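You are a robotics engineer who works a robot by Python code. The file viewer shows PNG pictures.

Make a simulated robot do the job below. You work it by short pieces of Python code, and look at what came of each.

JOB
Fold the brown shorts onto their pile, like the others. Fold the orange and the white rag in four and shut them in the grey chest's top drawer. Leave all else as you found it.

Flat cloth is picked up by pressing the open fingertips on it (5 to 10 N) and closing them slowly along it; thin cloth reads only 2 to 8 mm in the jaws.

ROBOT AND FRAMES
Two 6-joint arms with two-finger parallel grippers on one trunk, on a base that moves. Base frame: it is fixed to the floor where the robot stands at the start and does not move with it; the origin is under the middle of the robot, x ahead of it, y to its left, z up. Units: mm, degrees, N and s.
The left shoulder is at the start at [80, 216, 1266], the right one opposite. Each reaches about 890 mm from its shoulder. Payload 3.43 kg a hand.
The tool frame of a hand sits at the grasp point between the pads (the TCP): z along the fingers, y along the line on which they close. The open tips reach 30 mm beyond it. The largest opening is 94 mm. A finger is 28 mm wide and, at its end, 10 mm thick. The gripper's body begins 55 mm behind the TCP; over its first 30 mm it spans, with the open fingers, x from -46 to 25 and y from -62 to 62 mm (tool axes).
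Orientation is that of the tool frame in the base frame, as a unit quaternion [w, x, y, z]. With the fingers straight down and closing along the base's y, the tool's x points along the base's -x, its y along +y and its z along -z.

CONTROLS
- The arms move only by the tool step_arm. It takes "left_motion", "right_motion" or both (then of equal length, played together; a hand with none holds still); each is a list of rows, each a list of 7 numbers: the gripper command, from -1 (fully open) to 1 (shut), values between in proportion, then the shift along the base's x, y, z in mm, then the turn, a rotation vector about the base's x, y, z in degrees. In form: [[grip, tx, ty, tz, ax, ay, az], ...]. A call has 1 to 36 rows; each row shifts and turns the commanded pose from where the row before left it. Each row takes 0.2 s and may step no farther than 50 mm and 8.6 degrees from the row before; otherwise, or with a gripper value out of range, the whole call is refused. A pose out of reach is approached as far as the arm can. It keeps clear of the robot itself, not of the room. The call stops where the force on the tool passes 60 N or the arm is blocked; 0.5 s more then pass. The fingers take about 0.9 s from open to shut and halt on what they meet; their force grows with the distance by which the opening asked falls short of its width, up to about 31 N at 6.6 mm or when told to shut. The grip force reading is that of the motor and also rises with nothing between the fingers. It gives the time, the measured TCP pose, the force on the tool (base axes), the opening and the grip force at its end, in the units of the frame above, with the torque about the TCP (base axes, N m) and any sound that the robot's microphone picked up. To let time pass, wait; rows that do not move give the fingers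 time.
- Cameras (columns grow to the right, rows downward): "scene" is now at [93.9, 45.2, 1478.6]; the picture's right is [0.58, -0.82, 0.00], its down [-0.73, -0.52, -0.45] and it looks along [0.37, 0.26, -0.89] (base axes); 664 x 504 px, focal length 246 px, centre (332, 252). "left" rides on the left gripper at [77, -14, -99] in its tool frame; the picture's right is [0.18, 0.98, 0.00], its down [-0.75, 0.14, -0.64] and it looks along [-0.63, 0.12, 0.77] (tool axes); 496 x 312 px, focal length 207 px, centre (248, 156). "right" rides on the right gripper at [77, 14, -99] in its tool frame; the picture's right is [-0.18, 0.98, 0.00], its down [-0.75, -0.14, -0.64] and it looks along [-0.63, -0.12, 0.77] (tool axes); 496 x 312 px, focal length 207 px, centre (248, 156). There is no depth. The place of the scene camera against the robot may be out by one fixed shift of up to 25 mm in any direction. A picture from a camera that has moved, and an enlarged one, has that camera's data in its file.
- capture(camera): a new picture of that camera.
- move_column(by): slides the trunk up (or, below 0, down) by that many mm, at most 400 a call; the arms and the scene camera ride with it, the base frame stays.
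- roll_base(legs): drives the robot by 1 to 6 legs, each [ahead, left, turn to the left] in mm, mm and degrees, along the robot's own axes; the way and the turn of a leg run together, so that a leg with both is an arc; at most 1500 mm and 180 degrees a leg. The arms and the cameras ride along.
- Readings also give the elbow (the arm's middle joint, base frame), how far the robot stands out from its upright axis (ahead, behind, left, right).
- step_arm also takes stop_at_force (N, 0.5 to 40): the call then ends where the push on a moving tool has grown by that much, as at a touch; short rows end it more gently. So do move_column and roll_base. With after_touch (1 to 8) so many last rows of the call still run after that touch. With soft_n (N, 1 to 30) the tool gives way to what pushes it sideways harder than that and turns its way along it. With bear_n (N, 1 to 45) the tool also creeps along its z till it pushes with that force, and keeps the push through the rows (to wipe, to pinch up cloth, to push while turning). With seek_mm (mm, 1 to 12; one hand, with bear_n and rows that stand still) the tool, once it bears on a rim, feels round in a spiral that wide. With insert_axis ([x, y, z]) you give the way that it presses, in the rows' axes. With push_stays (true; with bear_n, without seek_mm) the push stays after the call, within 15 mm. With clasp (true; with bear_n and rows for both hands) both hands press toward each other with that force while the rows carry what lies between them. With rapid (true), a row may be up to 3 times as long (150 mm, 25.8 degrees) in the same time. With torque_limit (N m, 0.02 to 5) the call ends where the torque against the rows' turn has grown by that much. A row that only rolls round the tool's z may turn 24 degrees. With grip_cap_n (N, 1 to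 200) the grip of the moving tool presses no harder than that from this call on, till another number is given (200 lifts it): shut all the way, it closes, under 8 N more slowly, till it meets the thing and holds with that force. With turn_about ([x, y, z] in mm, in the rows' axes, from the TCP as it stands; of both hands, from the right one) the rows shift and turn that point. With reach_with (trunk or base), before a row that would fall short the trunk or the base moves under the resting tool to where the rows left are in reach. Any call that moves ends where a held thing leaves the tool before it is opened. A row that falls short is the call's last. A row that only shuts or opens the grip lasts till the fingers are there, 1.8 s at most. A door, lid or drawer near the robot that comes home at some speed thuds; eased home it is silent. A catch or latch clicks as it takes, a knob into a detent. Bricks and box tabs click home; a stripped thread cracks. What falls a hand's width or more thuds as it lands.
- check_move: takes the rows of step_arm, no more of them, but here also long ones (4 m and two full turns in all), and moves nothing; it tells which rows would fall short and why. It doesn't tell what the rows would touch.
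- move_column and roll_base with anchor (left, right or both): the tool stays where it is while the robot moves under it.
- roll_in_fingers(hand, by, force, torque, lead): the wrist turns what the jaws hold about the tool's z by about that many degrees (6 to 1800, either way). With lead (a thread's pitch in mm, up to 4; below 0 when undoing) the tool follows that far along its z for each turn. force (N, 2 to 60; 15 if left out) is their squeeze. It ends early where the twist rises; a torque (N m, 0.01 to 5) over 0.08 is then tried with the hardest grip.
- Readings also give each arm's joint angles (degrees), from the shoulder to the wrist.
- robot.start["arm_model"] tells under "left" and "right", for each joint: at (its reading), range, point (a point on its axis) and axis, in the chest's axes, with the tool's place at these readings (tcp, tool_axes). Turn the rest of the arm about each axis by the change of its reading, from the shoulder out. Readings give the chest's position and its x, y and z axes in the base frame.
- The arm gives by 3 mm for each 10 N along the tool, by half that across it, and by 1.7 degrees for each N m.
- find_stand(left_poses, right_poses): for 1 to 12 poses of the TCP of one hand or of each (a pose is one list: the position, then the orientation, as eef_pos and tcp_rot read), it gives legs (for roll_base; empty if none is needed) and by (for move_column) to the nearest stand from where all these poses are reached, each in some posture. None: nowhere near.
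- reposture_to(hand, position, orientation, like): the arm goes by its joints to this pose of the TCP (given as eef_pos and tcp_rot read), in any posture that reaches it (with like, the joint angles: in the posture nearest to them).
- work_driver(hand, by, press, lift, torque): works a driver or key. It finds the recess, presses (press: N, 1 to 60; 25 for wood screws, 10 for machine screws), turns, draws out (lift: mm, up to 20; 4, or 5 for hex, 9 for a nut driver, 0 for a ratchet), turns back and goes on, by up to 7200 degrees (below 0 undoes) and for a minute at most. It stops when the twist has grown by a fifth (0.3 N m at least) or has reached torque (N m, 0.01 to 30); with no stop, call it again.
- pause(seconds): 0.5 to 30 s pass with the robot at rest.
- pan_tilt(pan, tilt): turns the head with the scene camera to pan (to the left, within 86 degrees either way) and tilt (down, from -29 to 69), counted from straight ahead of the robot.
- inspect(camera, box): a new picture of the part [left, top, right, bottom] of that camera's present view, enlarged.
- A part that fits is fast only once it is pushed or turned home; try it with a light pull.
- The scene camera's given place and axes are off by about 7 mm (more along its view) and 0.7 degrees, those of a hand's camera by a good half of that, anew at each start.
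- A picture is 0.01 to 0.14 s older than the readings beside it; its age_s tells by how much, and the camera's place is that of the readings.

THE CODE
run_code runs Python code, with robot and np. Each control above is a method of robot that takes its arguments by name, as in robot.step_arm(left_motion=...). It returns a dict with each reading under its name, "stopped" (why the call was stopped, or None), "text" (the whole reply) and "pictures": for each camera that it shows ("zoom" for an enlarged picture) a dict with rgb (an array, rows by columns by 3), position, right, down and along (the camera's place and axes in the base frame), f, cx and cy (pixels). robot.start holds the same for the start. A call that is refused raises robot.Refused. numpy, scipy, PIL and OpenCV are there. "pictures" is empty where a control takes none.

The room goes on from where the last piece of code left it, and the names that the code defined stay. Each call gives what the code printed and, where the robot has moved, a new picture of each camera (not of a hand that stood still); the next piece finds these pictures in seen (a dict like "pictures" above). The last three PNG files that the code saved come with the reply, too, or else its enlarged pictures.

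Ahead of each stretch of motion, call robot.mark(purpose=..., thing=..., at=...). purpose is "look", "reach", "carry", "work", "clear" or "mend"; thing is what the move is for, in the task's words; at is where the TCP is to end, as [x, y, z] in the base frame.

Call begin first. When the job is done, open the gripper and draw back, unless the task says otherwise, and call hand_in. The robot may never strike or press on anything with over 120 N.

Request:
begin()

```text
The code runs in /workdir/runs/start0.
time_s: 0.0
left_eef_pos: [298.7, 350.8, 740.6]
left_tcp_rot: [0.001, 0.001, 1.0, 0.002]
left_ft_force: [0.0, 0.0, 0.0]
left_moment: [0.0, 0.0, 0.0]
left_gripper_width: 94.0
left_finger_force: 0.0
left_joint angles: [31.6, -15.5, 0.0, 119.1, -0.2, -103.4, -31.8]
left_elbow: [28.0, 184.0, 907.0]
right_eef_pos: [318.1, 20.5, 795.5]
right_tcp_rot: [0.0, 0.0, 1.0, 0.0]
right_ft_force: [0.0, 0.0, 0.0]
right_moment: [0.0, 0.0, 0.0]
right_gripper_width: 94.0
right_finger_force: 0.1
right_joint angles: [-44.8, -1.0, 0.0, 115.4, 0.0, -114.4, 44.8]
right_elbow: [102.0, -194.0, 903.0]
trunk travel left (down, up): [-598.0, 242.0]
robot x, y, heading: [-2.2, -3.7, 0.3]
stands out: [370.0, 330.0, 410.0, 310.0]
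chest position: [0.1, 0.1, 1266.0]
chest axes: [[1.0, 0.0, -0.0001], [0.0, 1.0, -0.0001], [0.0001, 0.0001, 1.0]]
head pan, tilt: [35.3, 63.1]
at 0 s; pictures: scene, right, left
```

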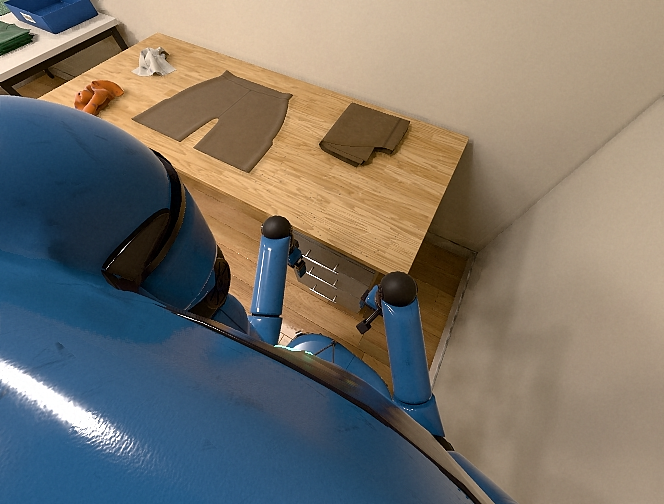

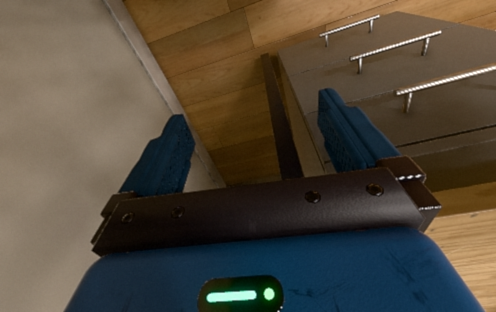

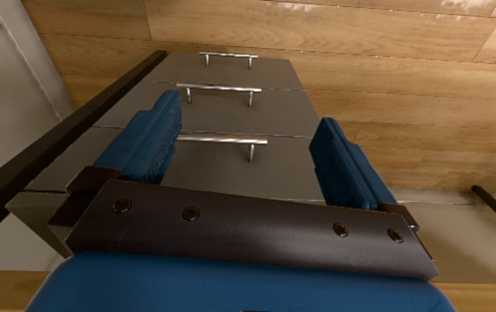

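```python
import numpy as np, json
from PIL import Image
print(robot.start.keys())
print(robot.start['arm_model'])
for k,v in robot.start['pictures'].items():
    print(k,{a:(b if a!='rgb' else b.shape) for a,b in v.items()})
r=robot.inspect(camera='scene',box=[120,50,320,200])
print(r['text'])
r=robot.inspect(camera='scene',box=[300,80,430,180])
r=robot.inspect(camera='scene',box=[40,20,200,140])
```

```text
dict_keys(['stopped', 'text', 'time_s', 'left_eef_pos', 'left_tcp_rot', 'left_ft_force', 'left_moment', 'left_gripper_width', 'left_finger_force', 'left_joint angles', 'left_elbow', 'right_eef_pos', 'right_tcp_rot', 'right_ft_force', 'right_moment', 'right_gripper_width', 'right_finger_force', 'right_joint angles', 'right_elbow', 'trunk travel left (down, up)', 'robot x, y, heading', 'stands out', 'chest position', 'chest axes', 'head pan, tilt', 'pictures', 'arm_model'])
{'left': {'at': [31.61, -15.47, 0.0, 119.1, -0.16, -103.43, -31.76], 'range': [[-107.0, 107.0], [-66.0, 124.0], [0.0, 0.0], [2.0, 147.0], [-164.0, 164.0], [-115.0, 115.0], [-172.0, 172.0]], 'point': [[79.8, 215.6, 102.1], [79.9, 215.6, 0.2], [55.2, 200.4, -104.6], [27.9, 183.6, -359.0], [119.5, 239.9, -371.0], [298.2, 349.9, -320.1], [298.3, 350.2, -390.1]], 'axis': [[-0.0001, -0.0001, 1.0], [0.5241, -0.8517, 0.0], [0.0, 0.0, 0.0], [0.5241, -0.8517, 0.0], [-0.8277, -0.5093, -0.2357], [0.5246, -0.8513, -0.0027], [-0.0016, -0.0041, 1.0]], 'slides': [False, False, False, False, False, False, False], 'tcp': [298.5, 350.8, -525.1], 'tool_axes': [[-1.0, 0.002, -0.0016], [0.002, 1.0, 0.0041], [0.0016, 0.0041, -1.0]]}, 'right': {'at': [-44.78, -0.98, 0.0, 115.41, -0.01, -114.42, 44.77], 'range': [[-107.0, 107.0], [-66.0, 124.0], [0.0, 0.0], [2.0, 147.0], [-164.0, 164.0], [-115.0, 115.0], [-172.0, 172.0]],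 'point': [[79.8, -215.7, 102.1], [79.9, -215.7, 0.2], [78.5, -217.0, -108.5], [101.8, -194.0, -362.8], [178.3, -118.0, -354.5], [317.8, 20.5, -265.1], [317.9, 20.5, -335.1]], 'axis': [[0.0001, 0.0001, -1.0], [0.7044, -0.7098, 0.0], [0.0, 0.0, 0.0], [0.7044, -0.7098, 0.0], [0.6462, 0.6414, 0.4137], [0.7044, -0.7098, 0.0002], [0.0003, 0.0, -1.0]], 'slides': [False, False, False, False, False, False, False], 'tcp': [317.9, 20.5, -470.1], 'tool_axes': [[-1.0, -0.0002, -0.0003], [-0.0002, 1.0, 0.0], [0.0003, 0.0, -1.0]]}}
scene {'position': array([  93.9,   45.2, 1478.6]), 'right': array([ 0.5777, -0.8163,  0.    ]), 'down': array([-0.7278, -0.515 , -0.4528]), 'along': array([ 0.3696,  0.2616, -0.8916]), 'f': 245.8, 'cx': 332.0, 'cy': 252.0, 'age_s': 0.051, 'rgb': (504, 664, 3)}
right {'position': array([241.2,  35.2, 894.7]), 'right': array([ 1.851e-01,  9.827e-01, -3.000e-04]), 'down': array([ 0.7532, -0.1416,  0.6424]), 'along': array([ 0.6312, -0.1192, -0.7663]), 'f': 207.1, 'cx': 248.0, 'cy': 156.0, 'age_s': 0.024, 'rgb': (312, 496, 3)}
left {'position': array([220.8, 336.1, 840.1]), 'right': array([-0.1808,  0.9836,  0.0032]), 'down': array([0.7529, 0.1363, 0.6438]), 'along': array([ 0.6328,  0.1188, -0.7652]), 'f': 207.1, 'cx': 248.0, 'cy': 156.0, 'age_s': 0.049, 'rgb': (312, 496, 3)}
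3.32 times; it has an f, cx and cy of its own
at 0 s; pictures: 002_zoom.png, 003_zoom.png, 004_zoom.png
```

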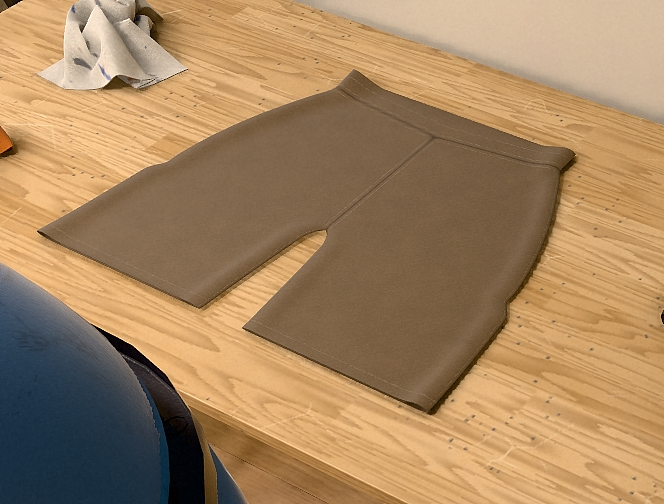

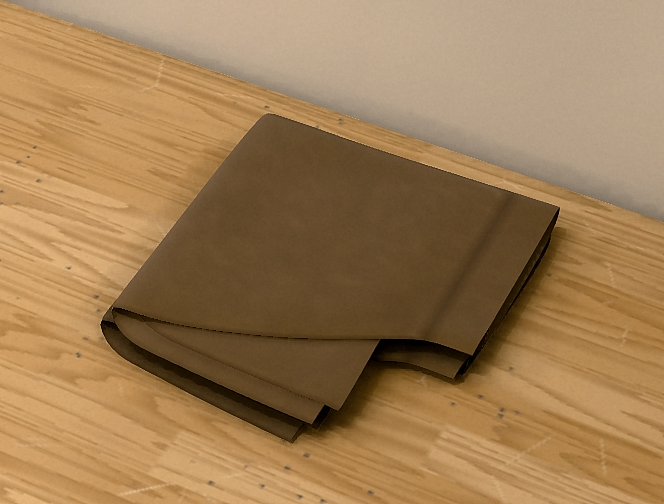

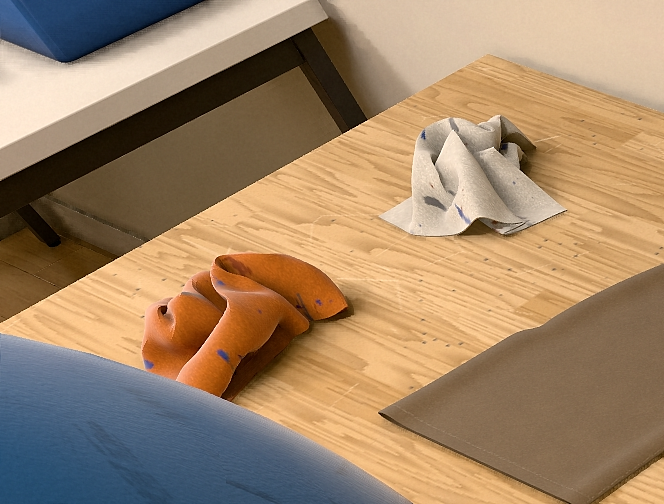

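```python
import cv2
from scipy.spatial.transform import Rotation as R
def ray(p,u,v):
    d=np.array(p['along'])+np.array(p['right'])*(u-p['cx'])/p['f']+np.array(p['down'])*(v-p['cy'])/p['f']
    return np.array(p['position'],float),d/np.linalg.norm(d)
def onz(p,u,v,z):
    o,d=ray(p,u,v); return o+d*(z-o[2])/d[2]
def proj(p,X):
    X=np.array(X,float)-np.array(p['position']); z=X@np.array(p['along'])
    return np.stack([p['cx']+p['f']*(X@np.array(p['right']))/z,p['cy']+p['f']*(X@np.array(p['down']))/z],-1)
def tri(obs):
    A=np.zeros((3,3));b=np.zeros(3)
    for p,u,v in obs:
        o,d=ray(p,u,v);M=np.eye(3)-np.outer(d,d);A+=M;b+=M@o
    X=np.linalg.solve(A,b)
    return X,[np.round(proj(p,X)-[u,v],1) for p,u,v in obs]
np.set_printoptions(precision=1,suppress=True,linewidth=160)
S0=robot.start['pictures']
s=S0['scene']
for z in (700,750,800):
    print(z)
    for n,(u,v) in dict(tFR=(468,139),tNR=(412,277),tFL=(157,33),hemLL=(131,119),hemRR=(250,172),wL=(226,71),wR=(293,95),pile=(365,135),orange=(98,97),white=(153,62)).items():
        print('  ',n,onz(s,u,v,z))
r=robot.inspect(camera='scene',box=[270,220,420,340])
Image.fromarray(S0['left']['rgb']).resize((992,624),Image.LANCZOS).save('l.png')
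Image.fromarray(S0['right']['rgb']).resize((992,624),Image.LANCZOS).save('r.png')
Image.fromarray(r['pictures']['zoom']['rgb']).save('z.png'); Zc=r['pictures']['zoom']
```

```text
700
   tFR [1260.3   98.4  700. ]
   tNR [495.5  -1.7 700. ]
   tFL [1061.6 2121.2  700. ]
   hemLL [ 444.3 1499.6  700. ]
   hemRR [526.8 779.1 700. ]
   wL [1009.5 1430.1  700. ]
   wR [1054.   975.9  700. ]
   pile [1007.8  502.6  700. ]
   orange [ 451.8 1796.8  700. ]
   white [ 829.2 1848.2  700. ]
750
   tFR [1185.4   95.   750. ]
   tNR [469.7   1.3 750. ]
   tFL [ 999.5 1987.9  750. ]
   hemLL [ 421.8 1406.2  750. ]
   hemRR [499. 732. 750.]
   wL [ 950.7 1341.2  750. ]
   wR [992.3 916.1 750. ]
   pile [949.2 473.2 750. ]
   orange [ 428.8 1684.3  750. ]
   white [ 782.  1732.4  750. ]
800
   tFR [1110.5   91.6  800. ]
   tNR [443.9   4.3 800. ]
   tFL [ 937.3 1854.6  800. ]
   hemLL [ 399.3 1312.8  800. ]
   hemRR [471.2 684.9 800. ]
   wL [ 891.9 1252.3  800. ]
   wR [930.7 856.4 800. ]
   pile [890.5 443.8 800. ]
   orange [ 405.8 1571.8  800. ]
   white [ 734.8 1616.6  800. ]
at 0 s; pictures: l.png, r.png, z.png
```

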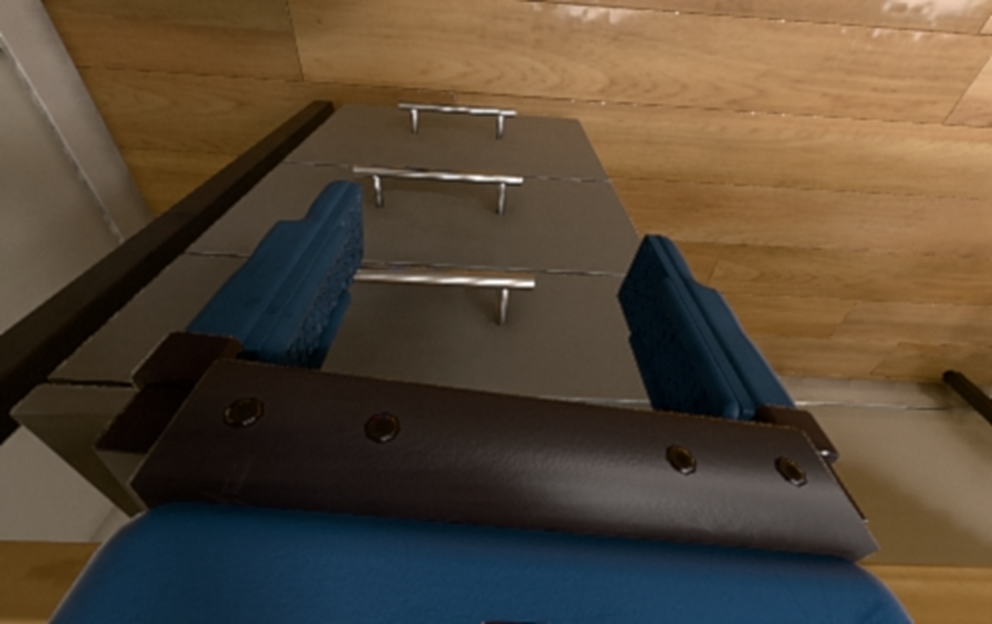

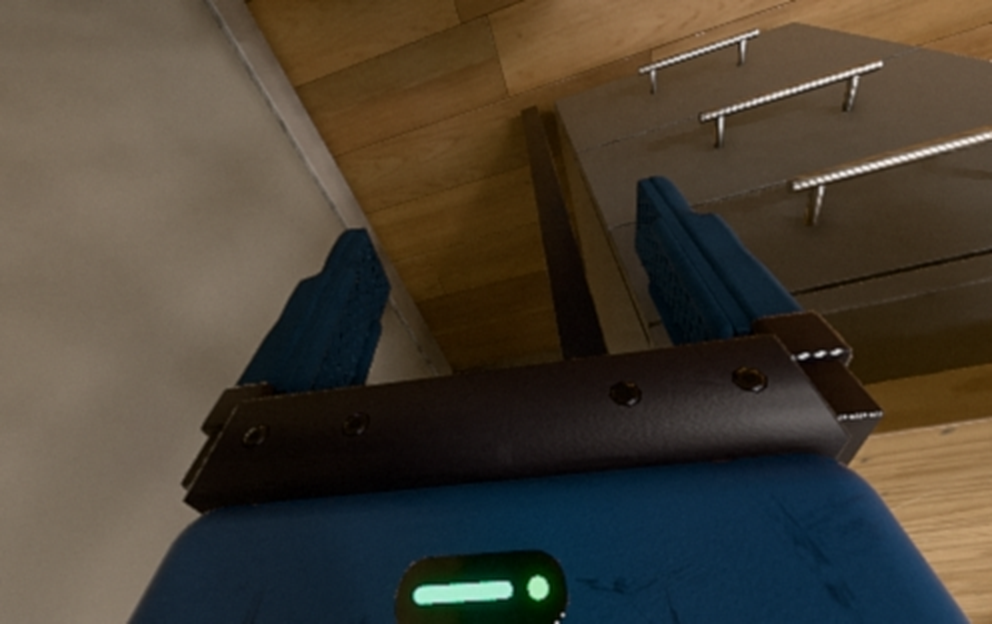

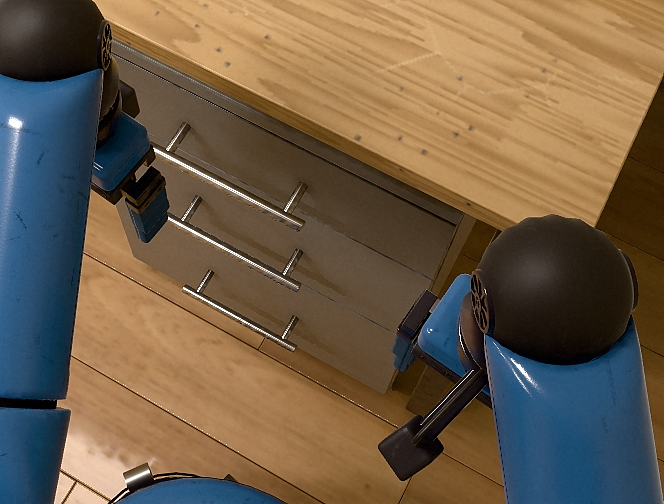

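```python
L,Rr=S0['left'],S0['right']
print('bot lowy',tri([(L,399/2,106/2),(Rr,640/2,71/2),(Zc,295,347)]))
print('bot hiy',tri([(L,516/2,113/2),(Rr,759/2,33/2),(Zc,183,289)]))
print('mid lowy',tri([(L,353/2,170/2),(Rr,701/2,118/2),(Zc,298,287)]))
print('mid hiy',tri([(L,523/2,181/2),(Rr,882/2,64/2)]))
print('top lowy',tri([(Rr,792/2,186/2),(Zc,303,224)]))
# table front top edge: intersect planes
def plane(p,a,b):
    o,d1=ray(p,*a);_,d2=ray(p,*b);n=np.cross(d1,d2);n/=np.linalg.norm(n);return n,n@o
n1,c1=plane(Rr,(865/2,431/2),(990/2,418/2))
n2,c2=plane(Zc,(112,20),(520,215))
for y in (100,300):
    print(np.linalg.solve(np.array([n1,n2,[0,1,0]]),[c1,c2,y]))
a=robot.inspect(camera='right',box=[380,150,496,260])
b=robot.inspect(camera='scene',box=[0,0,130,100])
```

```text
bot lowy (array([400.3, 228.3, 182.2]), [array([ 0.3, -0.9]), array([ 0.9, -0.8]), array([ 4. , -1.2])])
bot hiy (array([383.8, 399.6, 166.1]), [array([ 0.2, -0.5]), array([ 0.2, -1.6]), array([ 2.6, -3.3])])
mid lowy (array([398.3, 226.3, 432.4]), [array([ 0.3, -1.4]), array([ 1.9, -1.9]), array([ 5.9, -2.5])])
mid hiy (array([385.7, 396.3, 423. ]), [array([-0.,  0.]), array([ 0., -0.])])
top lowy (array([401.5, 229.5, 598.1]), [array([ 1.7, -3. ]), array([ 4.1, -2.5])])
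[423.  100.  790.6]
[391.4 300.  807.4]
at 0 s; pictures: 006_zoom.png, 007_zoom.png
```

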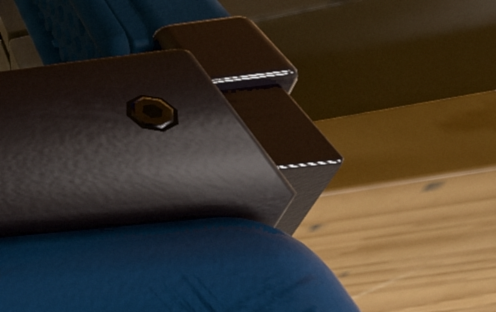

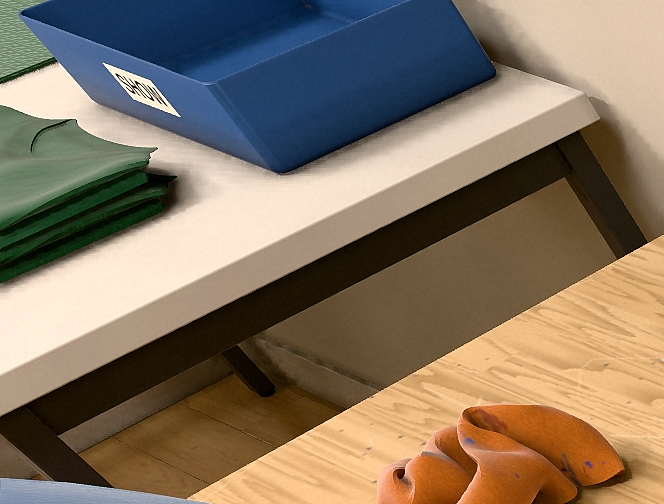

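```python
robot.mark(purpose='look',thing='the floor along the table',at=[298.7,350.8,740.6])
r=robot.pan_tilt(pan=80,tilt=32)
print(r['text'])
```

```text
time_s: 1.5
left_eef_pos: [298.7, 350.8, 740.6]
left_tcp_rot: [0.001, 0.001, 1.0, 0.002]
left_ft_force: [-0.2, -0.2, 0.3]
left_moment: [0.07, -0.03, 0.0]
left_gripper_width: 94.0
left_finger_force: 0.1
left_joint angles: [31.6, -15.5, 0.0, 119.1, -0.2, -103.4, -31.8]
left_elbow: [28.0, 184.0, 907.0]
right_eef_pos: [318.1, 20.6, 795.6]
right_tcp_rot: [0.0, 0.0, 1.0, 0.0]
right_ft_force: [-0.1, -0.2, 0.0]
right_moment: [0.04, 0.06, -0.01]
right_gripper_width: 94.0
right_finger_force: 0.0
right_joint angles: [-44.8, -1.0, 0.0, 115.4, 0.0, -114.4, 44.8]
right_elbow: [102.0, -194.0, 903.0]
trunk travel left (down, up): [-598.0, 242.0]
robot x, y, heading: [-2.2, -3.7, 0.3]
stands out: [370.0, 330.0, 410.0, 310.0]
chest position: [0.1, 0.1, 1266.0]
chest axes: [[1.0, 0.0, -0.0001], [0.0, 1.0, -0.0001], [0.0001, 0.0001, 1.0]]
head pan, tilt: [79.9, 32.0]
at 2 s; pictures: scene
```

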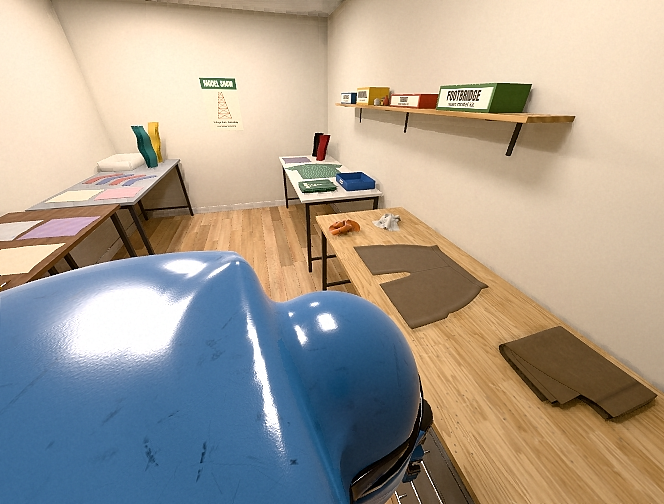

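```python
s1=seen['scene']; print(s1['position'])
for z in (750,800):
    print(z,[onz(s1,u,v,z) for u,v in [(119,205),(50,262),(180,160),(317,216),(407,208),(465,490)]])
print('leg',[onz(s1,u,v,0) for u,v in [(325,288),(153,250)]])
print(tri([(s,131,119),(s1,355,247)]))
print(tri([(s,250,172),(s1,411,328)]))
print(tri([(s,293,95),(s1,489,287)]))
a=robot.inspect(camera='scene',box=[485,310,664,440]); P1=a['pictures']['zoom']
b=robot.inspect(camera='scene',box=[320,195,420,260]); RG1=b['pictures']['zoom']
c=robot.inspect(camera='scene',box=[340,225,500,340]); SH1=c['pictures']['zoom']
```

```text
[  50.8  116.  1533.1]
750 [array([-1413.8,  2435.9,   750. ]), array([-1316.6,  1527. ,   750. ]), array([-1521.4,  4329.4,   750. ]), array([ 249.1, 1899.3,  750. ]), array([1017.7, 1931.3,  750. ]), array([393.8, 252.6, 750. ])]
800 [array([-1320.2,  2287.8,   800. ]), array([-1229.3,  1436.9,   800. ]), array([-1421. ,  4060.4,   800. ]), array([ 236.4, 1785.4,  800. ]), array([ 955.9, 1815.4,  800. ]), array([371.9, 243.9, 800. ])]
leg [array([ 302.6, 1908.1,    0. ]), array([-1614. ,  2955.7,     0. ])]
(array([ 384.2, 1252.2,  832.1]), [array([-0.1,  0.2]), array([ 0.1, -0.1])])
(array([492.3, 731.5, 747.4]), [array([-0.9,  1.6]), array([ 1.6, -0.8])])
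(array([902.4, 834.1, 816. ]), [array([-0.7,  1.2]), array([ 1.3, -0.6])])
at 2 s; pictures: 010_zoom.png, 011_zoom.png, 012_zoom.png
```

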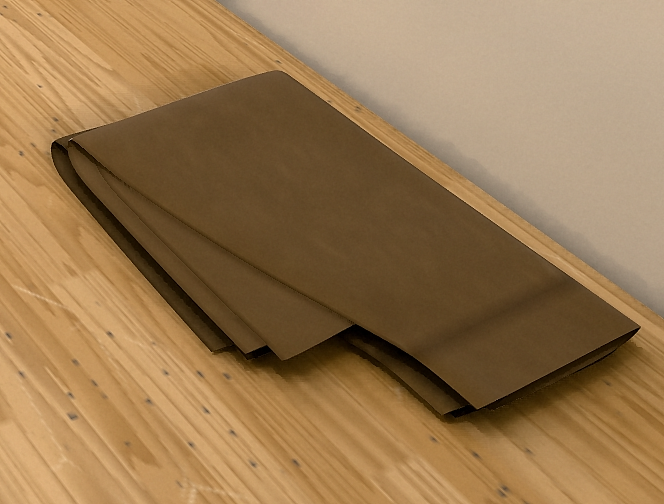

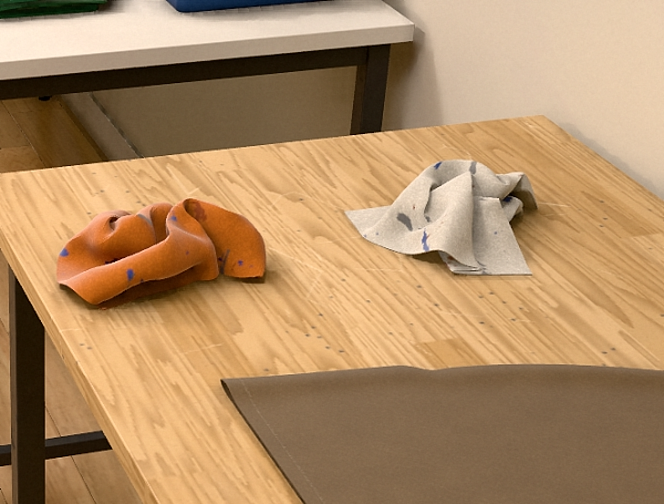

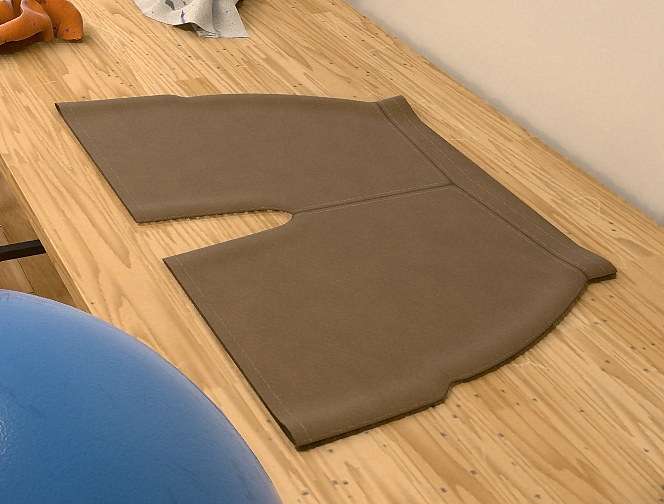

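```python
from scipy.optimize import least_squares
AM=robot.start['arm_model']
def rod(a,t):
    a=np.array(a,float);K=np.array([[0,-a[2],a[1]],[a[2],0,-a[0]],[-a[1],a[0],0]]);return np.eye(3)+np.sin(t)*K+(1-np.cos(t))*K@K
def fk(side,q,pts=False):
    m=AM[side];Rm=np.eye(3);t=np.zeros(3);P=[]
    for i in range(7):
        p=np.array(m['point'][i]);P.append(Rm@p+t)
        if i==2: continue
        a=np.array(m['axis'][i]);a=a/np.linalg.norm(a)
        Ri=rod(a,np.radians(q[i]-m['at'][i]))
        t=Rm@(p-Ri@p)+t;Rm=Rm@Ri
    X=Rm@np.array(m['tcp'])+t;T=Rm@np.array(m['tool_axes']).T
    return (X,T,P) if pts else (X,T)
for side in AM:
    X,T,P=fk(side,[0]*7,True);print(side,X,T,np.array(P))
    print(np.linalg.norm(P[3]-P[1]),np.linalg.norm(P[5]-P[3]),np.linalg.norm(X-P[5]))
print(robot.find_stand(left_poses=[[480,720,820,0,0,1,0]],right_poses=[[900,880,820,0,0,1,0]]))
print(robot.find_stand(left_poses=[[900,1230,820,0,0,1,0]],right_poses=[[900,880,820,0,0,1,0]]))
```

```text
left [  79.8  215.6 -884.9] [[-1. -0. -0.]
 [-0.  1. -0.]
 [ 0. -0. -1.]] [[  79.8  215.6  102.1]
 [  79.9  215.6    0.2]
 [  79.9  215.6 -108.5]
 [ 116.8  215.6 -362.3]
 [  79.8  215.5 -463.9]
 [  79.8  215.6 -679.9]
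 [  79.8  215.6 -749.9]]
364.3523569293877 319.7358244895556 205.00219542706495
right [  79.9 -215.6 -884.8] [[-1. -0. -0.]
 [-0.  1.  0.]
 [ 0.  0. -1.]] [[  79.8 -215.7  102.1]
 [  79.9 -215.8    0.2]
 [  79.8 -215.7 -108.5]
 [ 116.9 -215.7 -362.2]
 [  79.8 -215.7 -463.8]
 [  79.9 -215.6 -679.8]
 [  80.  -215.7 -749.8]]
364.30687613604005 319.7053951162672 205.00002891730634
{'stopped': None, 'text': 'legs: None\nby: None', 'legs': None, 'by': None, 'pictures': {}}
{'stopped': None, 'text': 'legs: None\nby: None', 'legs': None, 'by': None, 'pictures': {}}
at 2 s; pictures: scene
```

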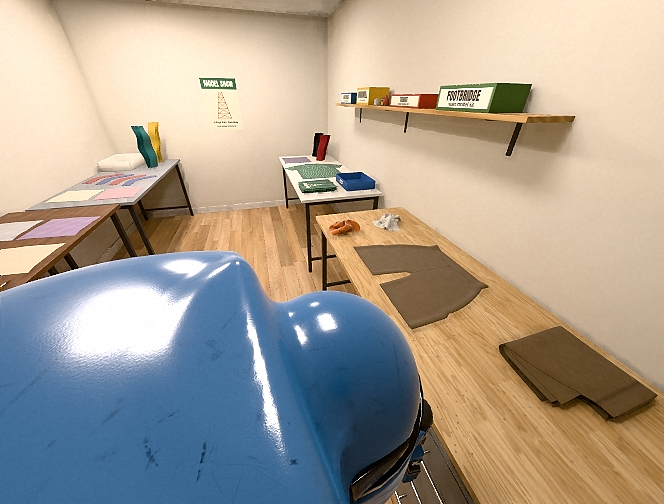

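```python
TH=np.radians(5.5)
U=np.array([np.cos(TH),np.sin(TH),0]);V=np.array([-np.sin(TH),np.cos(TH),0]);Z=np.array([0,0,1.])
O=np.array([444.,4.,0])
def W(u,v,z=0): return O+U*u+V*v+Z*z
def T_(X): X=np.array(X,float)-O; return np.array([X@U,X@V,X[2]])
from PIL import ImageDraw
def topview(p,z,u0,u1,v0,v1,sc=1.0,name=None,grid=50,marks=()):
    # picture: up = +u, left = +v
    H=int((u1-u0)*sc);Wd=int((v1-v0)*sc)
    uu,vv=np.meshgrid(u1-(np.arange(H)+.5)/sc,v1-(np.arange(Wd)+.5)/sc,indexing='ij')
    X=O+uu[...,None]*U+vv[...,None]*V+z*Z
    px=proj(p,X.reshape(-1,3)).reshape(H,Wd,2).astype(np.float32)-0.5
    behind=((X-np.array(p['position']))@np.array(p['along']))<10
    px[behind]=-10
    im=cv2.remap(np.ascontiguousarray(p['rgb']),px[...,0],px[...,1],cv2.INTER_CUBIC)
    I=Image.fromarray(im);d=ImageDraw.Draw(I,'RGBA')
    if grid:
        for u in range(int(np.ceil(u0/grid))*grid,int(u1)+1,grid):
            y=(u1-u)*sc;d.line([(0,y),(Wd,y)],fill=(0,255,255,90 if u%100==0 else 40));d.text((2,y-11),str(u),fill=(0,0,255,255))
        for v in range(int(np.ceil(v0/grid))*grid,int(v1)+1,grid):
            x=(v1-v)*sc;d.line([(x,0),(x,H)],fill=(0,255,255,90 if v%100==0 else 40));d.text((x+2,2),str(v),fill=(0,0,255,255))
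    for m in marks:
        x=(v1-m[1])*sc;y=(u1-m[0])*sc;d.ellipse([x-3,y-3,x+3,y+3],outline=(255,0,0,255))
    if name: I.save(name)
    return I
topview(SH1,797,-30,700,600,1400,1.1,'a.png')
topview(P1,810,250,700,200,600,2,'b.png')
topview(s,795,-50,720,-50,1900,0.6,'c.png',grid=100)
```

```text
at 2 s; pictures: a.png, b.png, c.png
```

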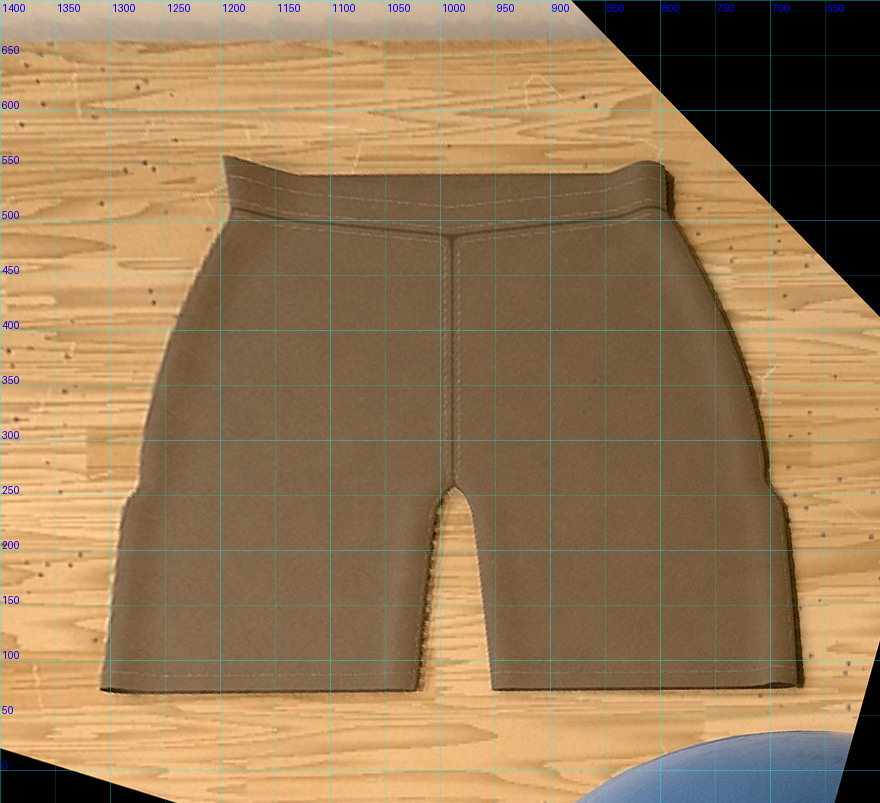

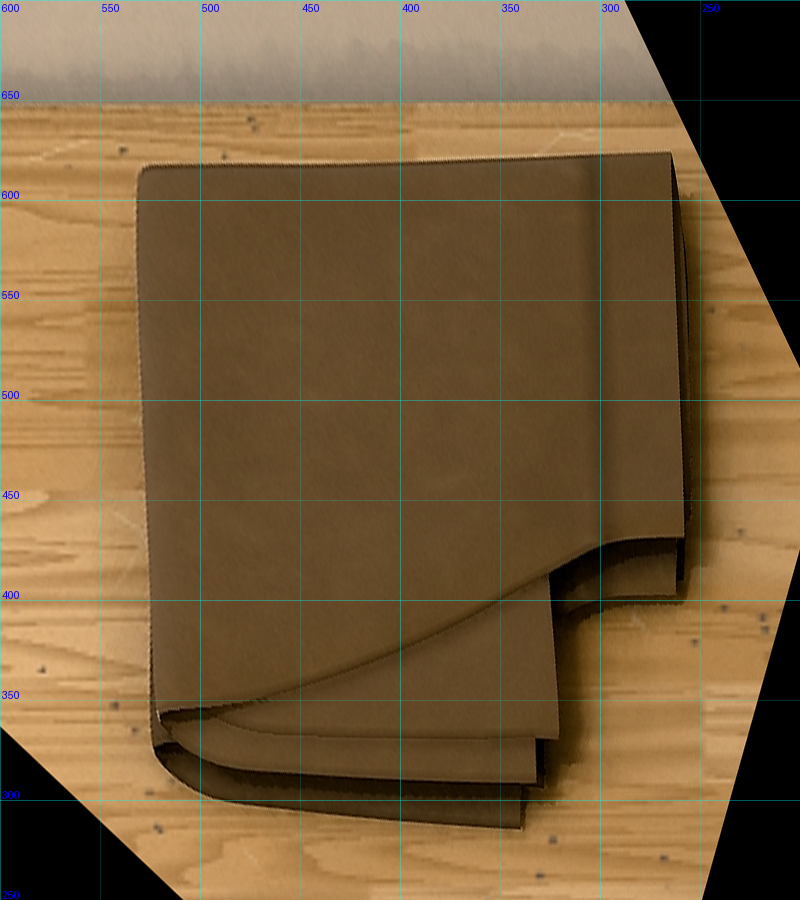

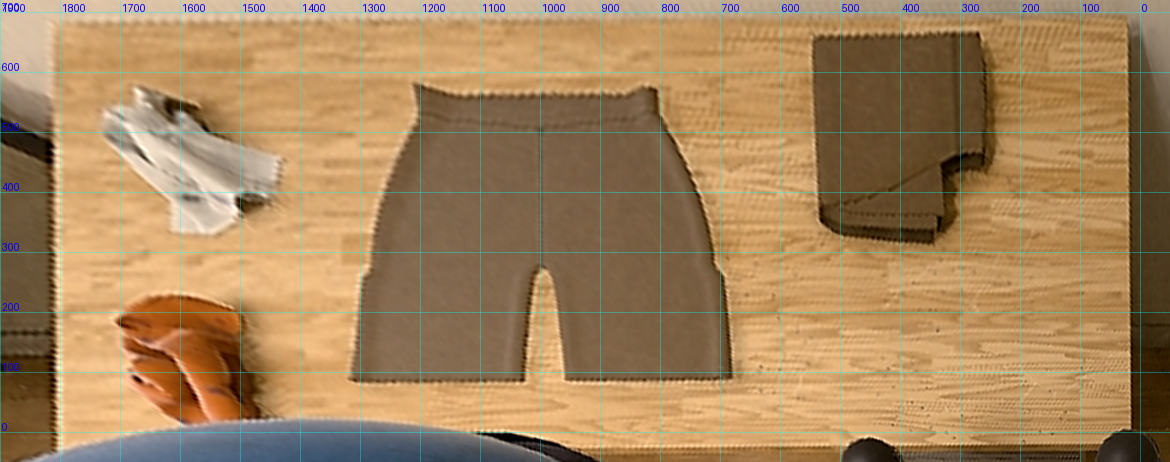

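```python
last=dict(robot.start)
def q2R(q): return R.from_quat([q[1],q[2],q[3],q[0]]).as_matrix()
def R2q(M): q=R.from_matrix(M).as_quat(); return [q[3],q[0],q[1],q[2]]
rows=[[-1,-20,0,0,0,0,0]]*14
r=robot.check_move(right_motion=[[-1,0,-20,-130,0,0,0]]+rows)
print(r['text'])
r=robot.check_move(right_motion=[[-1,0,-20,-130,0,40,0]]+rows)
print(r['text'])
r=robot.check_move(right_motion=[[-1,60,-20,-100,0,80,0]]+rows)
print(r['text'])
print(r.keys())
a=robot.inspect(camera='scene',box=[300,330,500,504])
Image.fromarray(s['rgb'][300:420,260:420]).resize((960,720),Image.LANCZOS).save('a.png')
for z in (0,200,300,400,600): print(z,[onz(s,u,v,z) for u,v in [(300,336),(330,337),(360,352),(385,385)]])
```

```text
right hand would fall short: row 8, 9, 10, 11, 12, 13, 14, 15 (row 8: the arm would meet the robot's body; short by 21.0 mm and 0.0 degrees; no clear posture reaches the last pose from here; it does with the base -200.0 mm ahead and 0.0 to the left; with reach_with the robot looks for a place from which the rows are in reach)
right hand would fall short: row 11, 12, 13, 14, 15 (row 11: the arm would meet the robot's body; short by 6.0 mm and 0.0 degrees; no clear posture reaches the last pose from here; it does with the base -100.0 mm ahead and 0.0 to the left; with reach_with the robot looks for a place from which the rows are in reach)
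right hand would fall short: row 1, 2, 3, 4, 5, 6, 7, 8, 9, 10, 11, 12, 13, 14, 15 (row 1: joint 5 at its end (1 is at the shoulder); short by 114.0 mm and 78.0 degrees; no clear posture reaches the last pose from here; it does with the base 318.0 mm ahead and 318.0 to the left; with reach_with the robot looks for a place from which the rows are in reach)
dict_keys(['stopped', 'text', 'right hand would fall short', 'pictures'])
0 [array([158.4, 316.3,   0. ]), array([253.6, 172.4,   0. ]), array([285.4, -11. ,   0. ]), array([ 224.5, -206. ,    0. ])]
200 [array([149.7, 279.7, 200. ]), array([232. , 155.2, 200. ]), array([259.5,  -3.4, 200. ]), array([ 206.8, -172. ,  200. ])]
300 [array([145.3, 261.3, 300. ]), array([221.2, 146.6, 300. ]), array([246.5,   0.4, 300. ]), array([ 198., -155.,  300.])]
400 [array([141., 243., 400.]), array([210.4, 138. , 400. ]), array([233.6,   4.2, 400. ]), array([ 189.1, -138. ,  400. ])]
600 [array([132.2, 206.3, 600. ]), array([188.8, 120.8, 600. ]), array([207.7,  11.8, 600. ]), array([ 171.5, -104. ,  600. ])]
at 2 s; pictures: scene, a.png
```

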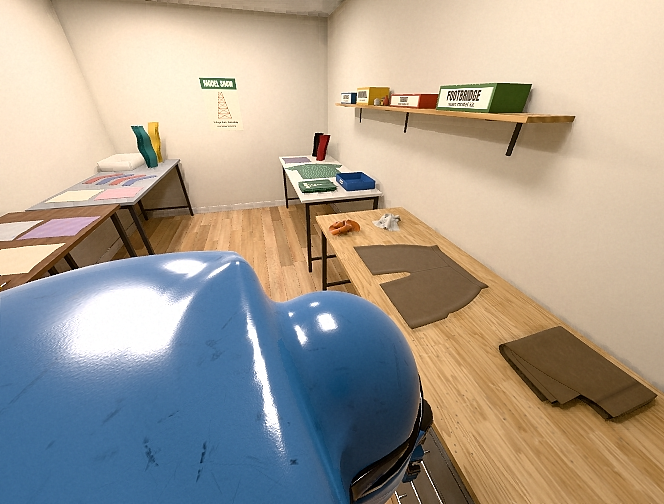

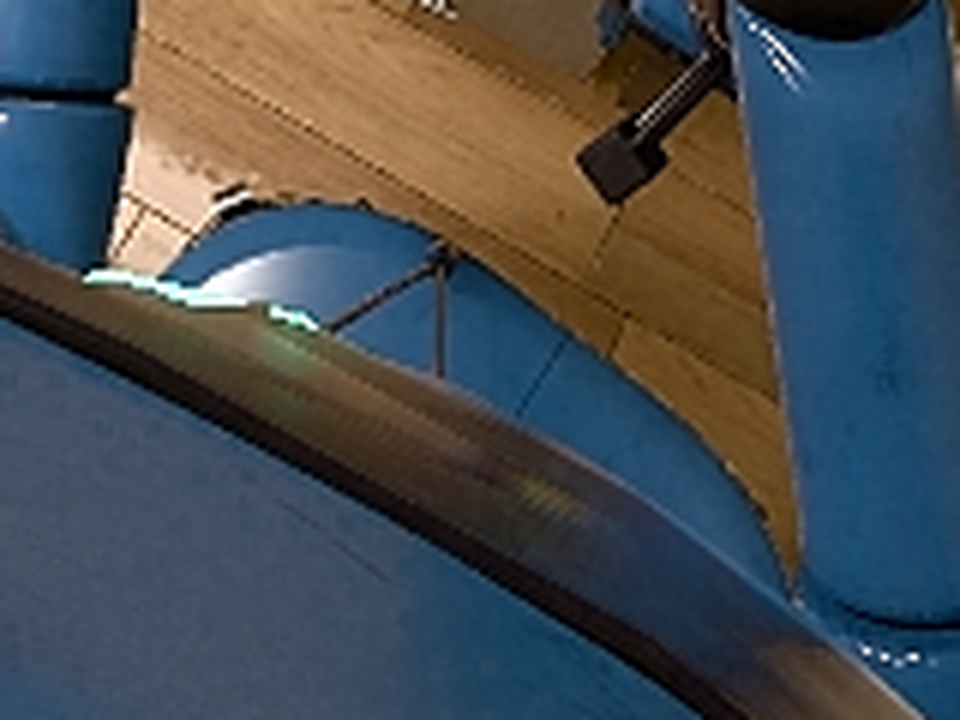

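```python
AX={}
for side in AM:
    m=AM[side];Rm=np.eye(3);ax=[]
    for i in range(7):
        a=np.array(m['axis'][i],float)
        if i==2: ax.append(a);continue
        a/=np.linalg.norm(a);ax.append(Rm@a);Rm=Rm@rod(a,np.radians(-m['at'][i]))
    AX[side]=np.round(ax);print(side,AX[side].tolist())
LU=np.hypot(37,362.4);LF=np.hypot(37,317.6);AU=np.arctan2(37,362.4);AF=np.arctan2(37,317.6)
def Rz(a): return rod([0,0,1],np.radians(a))
def Ry(a): return rod([0,1,0],np.radians(a))
def Rx(a): return rod([1,0,0],np.radians(a))
T0=np.diag([-1.,1,-1])
LIM=np.array([[-107,107],[-66,124],[-1,1],[2,147],[-164,164],[-115,115],[-172,172]])
def wrap(a): return (a+180)%360-180
def ik(side,X,T):
    """chest frame; returns list of (q,margin,shoulder,elbow,wrist)"""
    sh=np.array([79.9,215.6 if side=='left' else -215.6,0]);w=X-205*T[:,2];d=w-sh;D=np.linalg.norm(d)
    if D>LU+LF-1 or D<150: return []
    out=[];A=AX[side]
    for flip in (1,-1):
        yaw=np.degrees(np.arctan2(flip*d[1],flip*d[0]));rr=flip*np.hypot(d[0],d[1])
        if abs(yaw)>107: continue
        g=np.arctan2(rr,-d[2]);b=np.arccos((LU**2+D*D-LF**2)/(2*LU*D));c=np.arccos((LF**2+D*D-LU**2)/(2*LF*D))
        p2=np.degrees(g-b-AU);p4=np.degrees(g+c+AF)-p2
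        el=sh+Rz(yaw)@np.array([LU*np.sin(g-b),0,-LU*np.cos(g-b)])
        M=(Rz(yaw)@Ry(-(p2+p4))).T@T@T0.T
        be=np.degrees(np.arccos(np.clip(M[2,2],-1,1)))
        for sg in (1,-1):
            a5=np.degrees(np.arctan2(sg*M[1,2],sg*M[0,2]));a7=np.degrees(np.arctan2(sg*M[2,1],-sg*M[2,0]))
            q=np.array([yaw*A[0][2],-p2*A[1][1],0,-p4*A[3][1],a5*A[4][2],sg*be*A[5][1],a7*A[6][2]])
            mg=np.minimum(q-LIM[:,0],LIM[:,1]-q);mg[2]=99;mg[3]=min(147-q[3],(q[3]-14))
            out.append((q,mg.min(),sh,el,w))
    return sorted(out,key=lambda o:abs(o[0][4])+(500 if o[1]<0 else 0))
for side in AM:
    print([ (o[0],o[1]) for o in ik(side,np.array(AM[side]['tcp']),np.array(AM[side]['tool_axes']).T)], AM[side]['at'])
for dz in (-50,0,40):
  for y in (-20,):
    r=robot.check_move(right_motion=[[-1,0,y,dz,0,0,0]]+[[-1,-15,0,0,0,0,0]]*14);print(dz,r['text'][:170])
r=robot.check_move(right_motion=[[-1,100,-20,130,0,-45,0]]+[[-1,-15,0,0,0,0,0]]*14);print(r['text'][:170])
```

```text
left [[-0.0, -0.0, 1.0], [-0.0, -1.0, -0.0], [0.0, 0.0, 0.0], [-0.0, -1.0, -0.0], [-0.0, -0.0, 1.0], [-0.0, -1.0, -0.0], [0.0, 0.0, 1.0]]
right [[0.0, 0.0, -1.0], [0.0, -1.0, -0.0], [0.0, 0.0, 0.0], [0.0, -1.0, -0.0], [0.0, 0.0, -1.0], [0.0, -1.0, -0.0], [-0.0, 0.0, -1.0]]
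[(array([  31.6,  -15.5,    0. ,  119.1,   -0.2, -103.5,  -31.8]), np.float64(11.544454410373788)), (array([ 31.6, -15.5,   0. , 119.1, 179.8, 103.5, 148.2]), np.float64(-15.843717476365782))] [31.61, -15.47, 0.0, 119.1, -0.16, -103.43, -31.76]
[(array([ -44.8,   -1. ,    0. ,  115.4,   -0. , -114.5,   44.8]), np.float64(0.5420376661840294)), (array([ -44.8,   -1. ,    0. ,  115.4,  180. ,  114.5, -135.2]), np.float64(-15.986699438035117))] [-44.78, -0.98, 0.0, 115.41, -0.01, -114.42, 44.77]
-50 right hand would fall short: row 10, 11, 12, 13, 14, 15 (row 10: the arm would meet the robot's body; short by 16.0 mm and 0.0 degrees; no clear posture reaches the last 
0 right hand would fall short: row 10, 11, 12, 13, 14, 15 (row 10: the arm would meet the robot's body; short by 15.0 mm and 0.0 degrees; no clear posture reaches the last 
40 right hand would fall short: row 1, 9, 10, 11, 12, 13, 14, 15 (row 1: joint 5 at its end (1 is at the shoulder); short by 39.0 mm and 0.0 degrees; no clear posture reache
right hand would fall short: row 7, 8, 9, 10, 11, 12, 13, 14, 15 (row 7: the arm would meet the robot's body; short by 10.0 mm and 0.0 degrees; no clear posture reaches t
at 2 s; pictures: scene
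```

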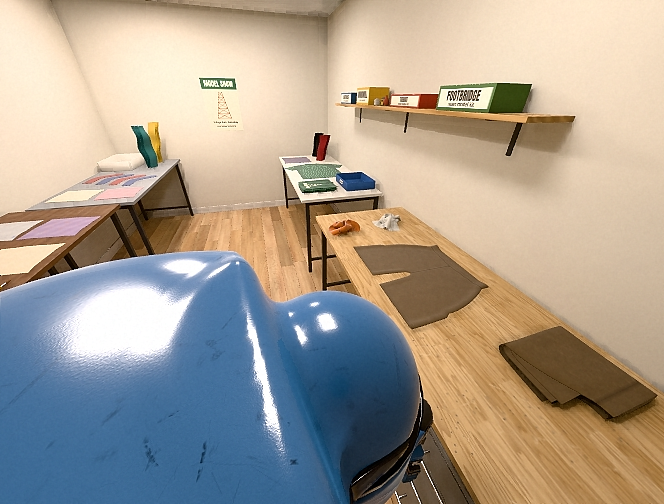

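```python
import itertools
ZT=795.
def segd(p,q,r,s_):
    d1=q-p;d2=s_-r;w=p-r;a=d1@d1;e=d2@d2;f=d2@w
    if a<1e-9 and e<1e-9: return np.linalg.norm(w)
    if a<1e-9: s=0;t=min(max(f/e,0),1)
    else:
        c=d1@w
        if e<1e-9: t=0;s=min(max(-c/a,0),1)
        else:
            b=d1@d2;den=a*e-b*b;s=min(max((b*f-c*e)/den,0),1) if den>1e-9 else 0
            t=(b*s+f)/e
            if t<0:t=0;s=min(max(-c/a,0),1)
            elif t>1:t=1;s=min(max((b-c)/a,0),1)
    return np.linalg.norm(p+d1*s-r-d2*t)
def caps(side,o,X,T):
    q,mg,sh,el,w=o;cam=X+T@np.array([77,-14 if side=='left' else 14,-99.])
    return [(sh,el,52),(el,w,48),(w,X-75*T[:,2],50),(X-70*T[:,2]-40*T[:,1],X-70*T[:,2]+40*T[:,1],32),(X-55*T[:,2],X+20*T[:,2],25),(cam,cam,25)]
BODY=[(np.array([-25,0,-900.]),np.array([-25,0,-250.]),110),(np.array([0,0,-170.]),np.array([0,0,0.]),140)]
def evalpose(st,PL,PR,detail=False):
    """st=(u,v,heading,shoulder z) in the table frame; P=(X,T) in the table frame. returns margin (about mm)"""
    Rb=Rz(st[2]);c=np.array([st[0],st[1],st[3]]);C={};m={}
    for side,P in (('left',PL),('right',PR)):
        if P is None: continue
        X=Rb.T@(np.array(P[0],float)-c);T=Rb.T@P[1];o=ik(side,X,T)
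        if not o:
            sh=np.array([79.9,215.6 if side=='left' else -215.6,0]);m[side+'reach']=-40-abs(np.linalg.norm(X-205*T[:,2]-sh)-680);continue
        o=o[0];m[side+'lim']=o[1]*3;C[side]=caps(side,o,X,T)
        if detail: m[side+'q']=o[0]
        m[side+'body']=min(segd(a,b,p,q)-r-r2 for a,b,r in C[side][1:] for p,q,r2 in BODY)
        m[side+'table']=min(o[3][2]+st[3]-55-ZT,o[4][2]+st[3]-50-ZT)
    if len(C)==2: m['arms']=min(segd(a,b,p,q)-r-r2 for a,b,r in C['left'] for p,q,r2 in C['right'])
    return m if detail else min(m.values())
def ori(yaw=0,fwd=0,side=0):
    # fwd: fingers point toward +u ; side: fingers point toward +v
    return Rx(side)@Ry(-fwd)@Rz(yaw)@T0
def standok(st):
    u,v,h,z=st;Rb=Rz(h)[:2,:2]
    pts=np.array([[280,0],[255,170],[160,300],[0,310],[-200,290],[-330,100],[-330,-100],[-200,-290],[0,-310],[160,-300],[255,-170]])@Rb.T+[u,v]
    col=np.array([[90,90],[90,-90],[-130,100],[-130,-100]])@Rb.T+[u,v]
    m=-20-col[:,0].max()-40
    for p in list(pts)+list((pts+np.roll(pts,1,0))/2):
        m=min(m,max(-25-p[0],p[1]-530,90-p[1])-25,max(-55-p[0],p[1]-410,220-p[1])-20)
    return m
def fold1(s,far,ff,fn,sd,mirror=1):
    out={}
    for nm,u,r,h,f in (('far',525,180,110,ff),('near',105,295,170,fn)):
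        out[nm]=(np.array([u,1000+mirror*r*np.cos(np.pi*s),ZT+30+h*np.sin(np.pi*s)]),ori(0,f,mirror*sd*s))
    return (out['far'],out['near']) if far=='left' else (out['near'],out['far'])
from scipy.optimize import differential_evolution
import time
for far in ('left','right'):
  for nm,ss in (('all',(0,.25,.5,.75,1)),('A',(0,.25,.5)),('B',(.5,.75,1))):
    def cost(x):
        st=x[:4]
        return -min(min(evalpose(st,*fold1(s,far,x[4],x[5],25)) for s in ss),standok(st)*2+30,60)
    t=time.time();res=differential_evolution(cost,[(-400,-150),(600,1500),(-70,70),(1150,1500),(0,30),(-10,30)],maxiter=25,popsize=8,seed=1,polish=False)
    print(far,nm,res.x,-res.fun,time.time()-t)
```

```text
left all [-169.5  906.9  -11.8 1262.8   17.5   23.6] -41.888206051858646 4.8760576248168945
left A [-196.3 1460.1  -67.6 1324.2   25.8   27.5] 24.922502951786214 2.600038528442383
left B [-185.7 1148.3  -66.9 1350.3   23.7   25. ] 22.80673774778407 2.238901138305664
right all [-188.5  982.9   19.3 1292.6   24.4   29.4] -45.16220064115136 4.021697521209717
right A [-214.7  784.5   61.2 1320.5   27.2   28.2] 24.13659087469935 2.3277714252471924
right B [-291.7  688.1   38.7 1276.5   24.8   28.2] -2.1441045752750085 2.325636863708496
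at 2 s; pictures: none, as the robot has not moved
```

```python
def search(fn,bounds,cap=60,it=30,seed=1,pen=None):
    def cost(x):
        st=x[:4]
        return -min(min(evalpose(st,a,b) for a,b in fn(x[4:])),standok(st)*2+30,cap)+(pen(x) if pen else 0)
    res=differential_evolution(cost,bounds,maxiter=it,popsize=10,seed=seed,polish=False)
    return res.x,-res.fun
for far in ('left','right'):
  for mx in (10,20,30):
    def fnA(p):
        a=(np.array([535,1180,ZT+30]),ori(0,p[0]));b=(np.array([118,1295,ZT+30]),ori(0,p[1]))
        return [(a,b) if far=='left' else (b,a)]
    def fnB(p):
        a=(np.array([535,820,ZT+40]),ori(0,p[0],20));b=(np.array([118,705,ZT+40]),ori(0,p[1],20))
        return [(a,b) if far=='left' else (b,a)]
    for nm,fn in (('A',fnA),('B',fnB)):
        x,m=search(fn,[(-400,-150),(600,1600),(-80,80),(1150,1500),(0,mx),(-mx,mx)],it=40)
        print(far,mx,nm,x,round(m),{k:np.round(v) for k,v in evalpose(x[:4],*fn(x[4:])[0],True).items() if k in('leftq','rightq','arms')})
```

```text
left 10 A [-189.7 1599.8  -74.3 1306.5    9.8    9.6] 60 {'leftq': array([ 33.,  49.,   0.,  34.,  -7., -76.,  42.]), 'rightq': array([-54.,  22.,   0.,  82.,   3., -95., -20.]), 'arms': np.float64(112.0)}
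left 10 B [-200.8  993.5  -73.7 1397.2    0.7    6.4] 60 {'leftq': array([ 49.,  38.,   0.,  40., -19., -85.,  27.]), 'rightq': array([-49.,  31.,   0.,  51.,  21., -85., -26.]), 'arms': np.float64(206.0)}
left 20 A [-201.3 1542.9  -56.9 1275.    13.2   19.6] 60 {'leftq': array([ 15.,  52.,   0.,  35.,  -9., -77.,  43.]), 'rightq': array([-48.,   8.,   0., 106.,   3., -95.,  -8.]), 'arms': np.float64(127.0)}
left 20 B [-268.5  777.7  -44.9 1371.6   10.2   -4.7] 60 {'leftq': array([ 32.,  42.,   0.,  37., -23., -73.,  16.]), 'rightq': array([-52.,  25.,   0.,  66.,  20., -93.,   8.]), 'arms': np.float64(115.0)}
left 30 A [-222.2 1584.1  -67.3 1253.    22.8   22.8] 60 {'leftq': array([ 25.,  47.,   0.,  46., -16., -77.,  44.]), 'rightq': array([-50.,  17.,   0.,  97.,   7., -92., -16.]), 'arms': np.float64(101.0)}
left 30 B [-323.7  973.6  -76.4 1248.5   25.1   11. ] 60 {'leftq': array([ 57.,  39.,   0.,  61., -26., -82.,  14.]), 'rightq': array([-57.,  53.,   0.,  38.,  22., -86., -18.]), 'arms': np.float64(84.0)}
right 10 A [-239.   886.6   77.2 1267.     6.3    4. ] 60 {'leftq': array([-49.,  46.,   0.,  49.,   2., -91., -28.]), 'rightq': array([ 51.,  41.,   0.,  57.,  -3., -93.,  26.]), 'arms': np.float64(184.0)}
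right 10 B [-253.6  752.3   25.5 1330.8    9.9    6. ] 20 {'leftq': array([ -68.,   25.,    0.,   73.,  -19., -107.,   38.]), 'rightq': array([ 10.,  54.,   0.,  21.,  19., -61.,  10.]), 'arms': np.float64(63.0)}
right 20 A [-226.9 1002.8   59.7 1387.8   12.8   15.1] 60 {'leftq': array([-45.,  16.,   0.,  76.,   4., -77., -15.]), 'rightq': array([ 36.,  32.,   0.,  50.,  -5., -71.,  25.]), 'arms': np.float64(188.0)}
right 20 B [-162.8  849.2    6.5 1420.8   15.9  -19.8] 30 {'leftq': array([ -62.,   33.,    0.,   42.,    6., -102.,   59.]), 'rightq': array([ -5.,  42.,   0.,  26.,  21., -49.,   3.]), 'arms': np.float64(41.0)}
right 30 A [-253.3  962.6   69.  1364.2   16.3    8.4] 60 {'leftq': array([-50.,  33.,   0.,  54.,   3., -79., -20.]), 'rightq': array([ 45.,  34.,   0.,  51.,  -7., -70.,  25.]), 'arms': np.float64(166.0)}
right 30 B [-277.1  774.    10.1 1264.1   27.1   29.8] 29 {'leftq': array([ -65.,   15.,    0.,   97.,  -37., -105.,   38.]), 'rightq': array([ -7.,  56.,   0.,  25.,  12., -50.,  16.]), 'arms': np.float64(40.0)}
at 2 s; pictures: none, as the robot has not moved
```

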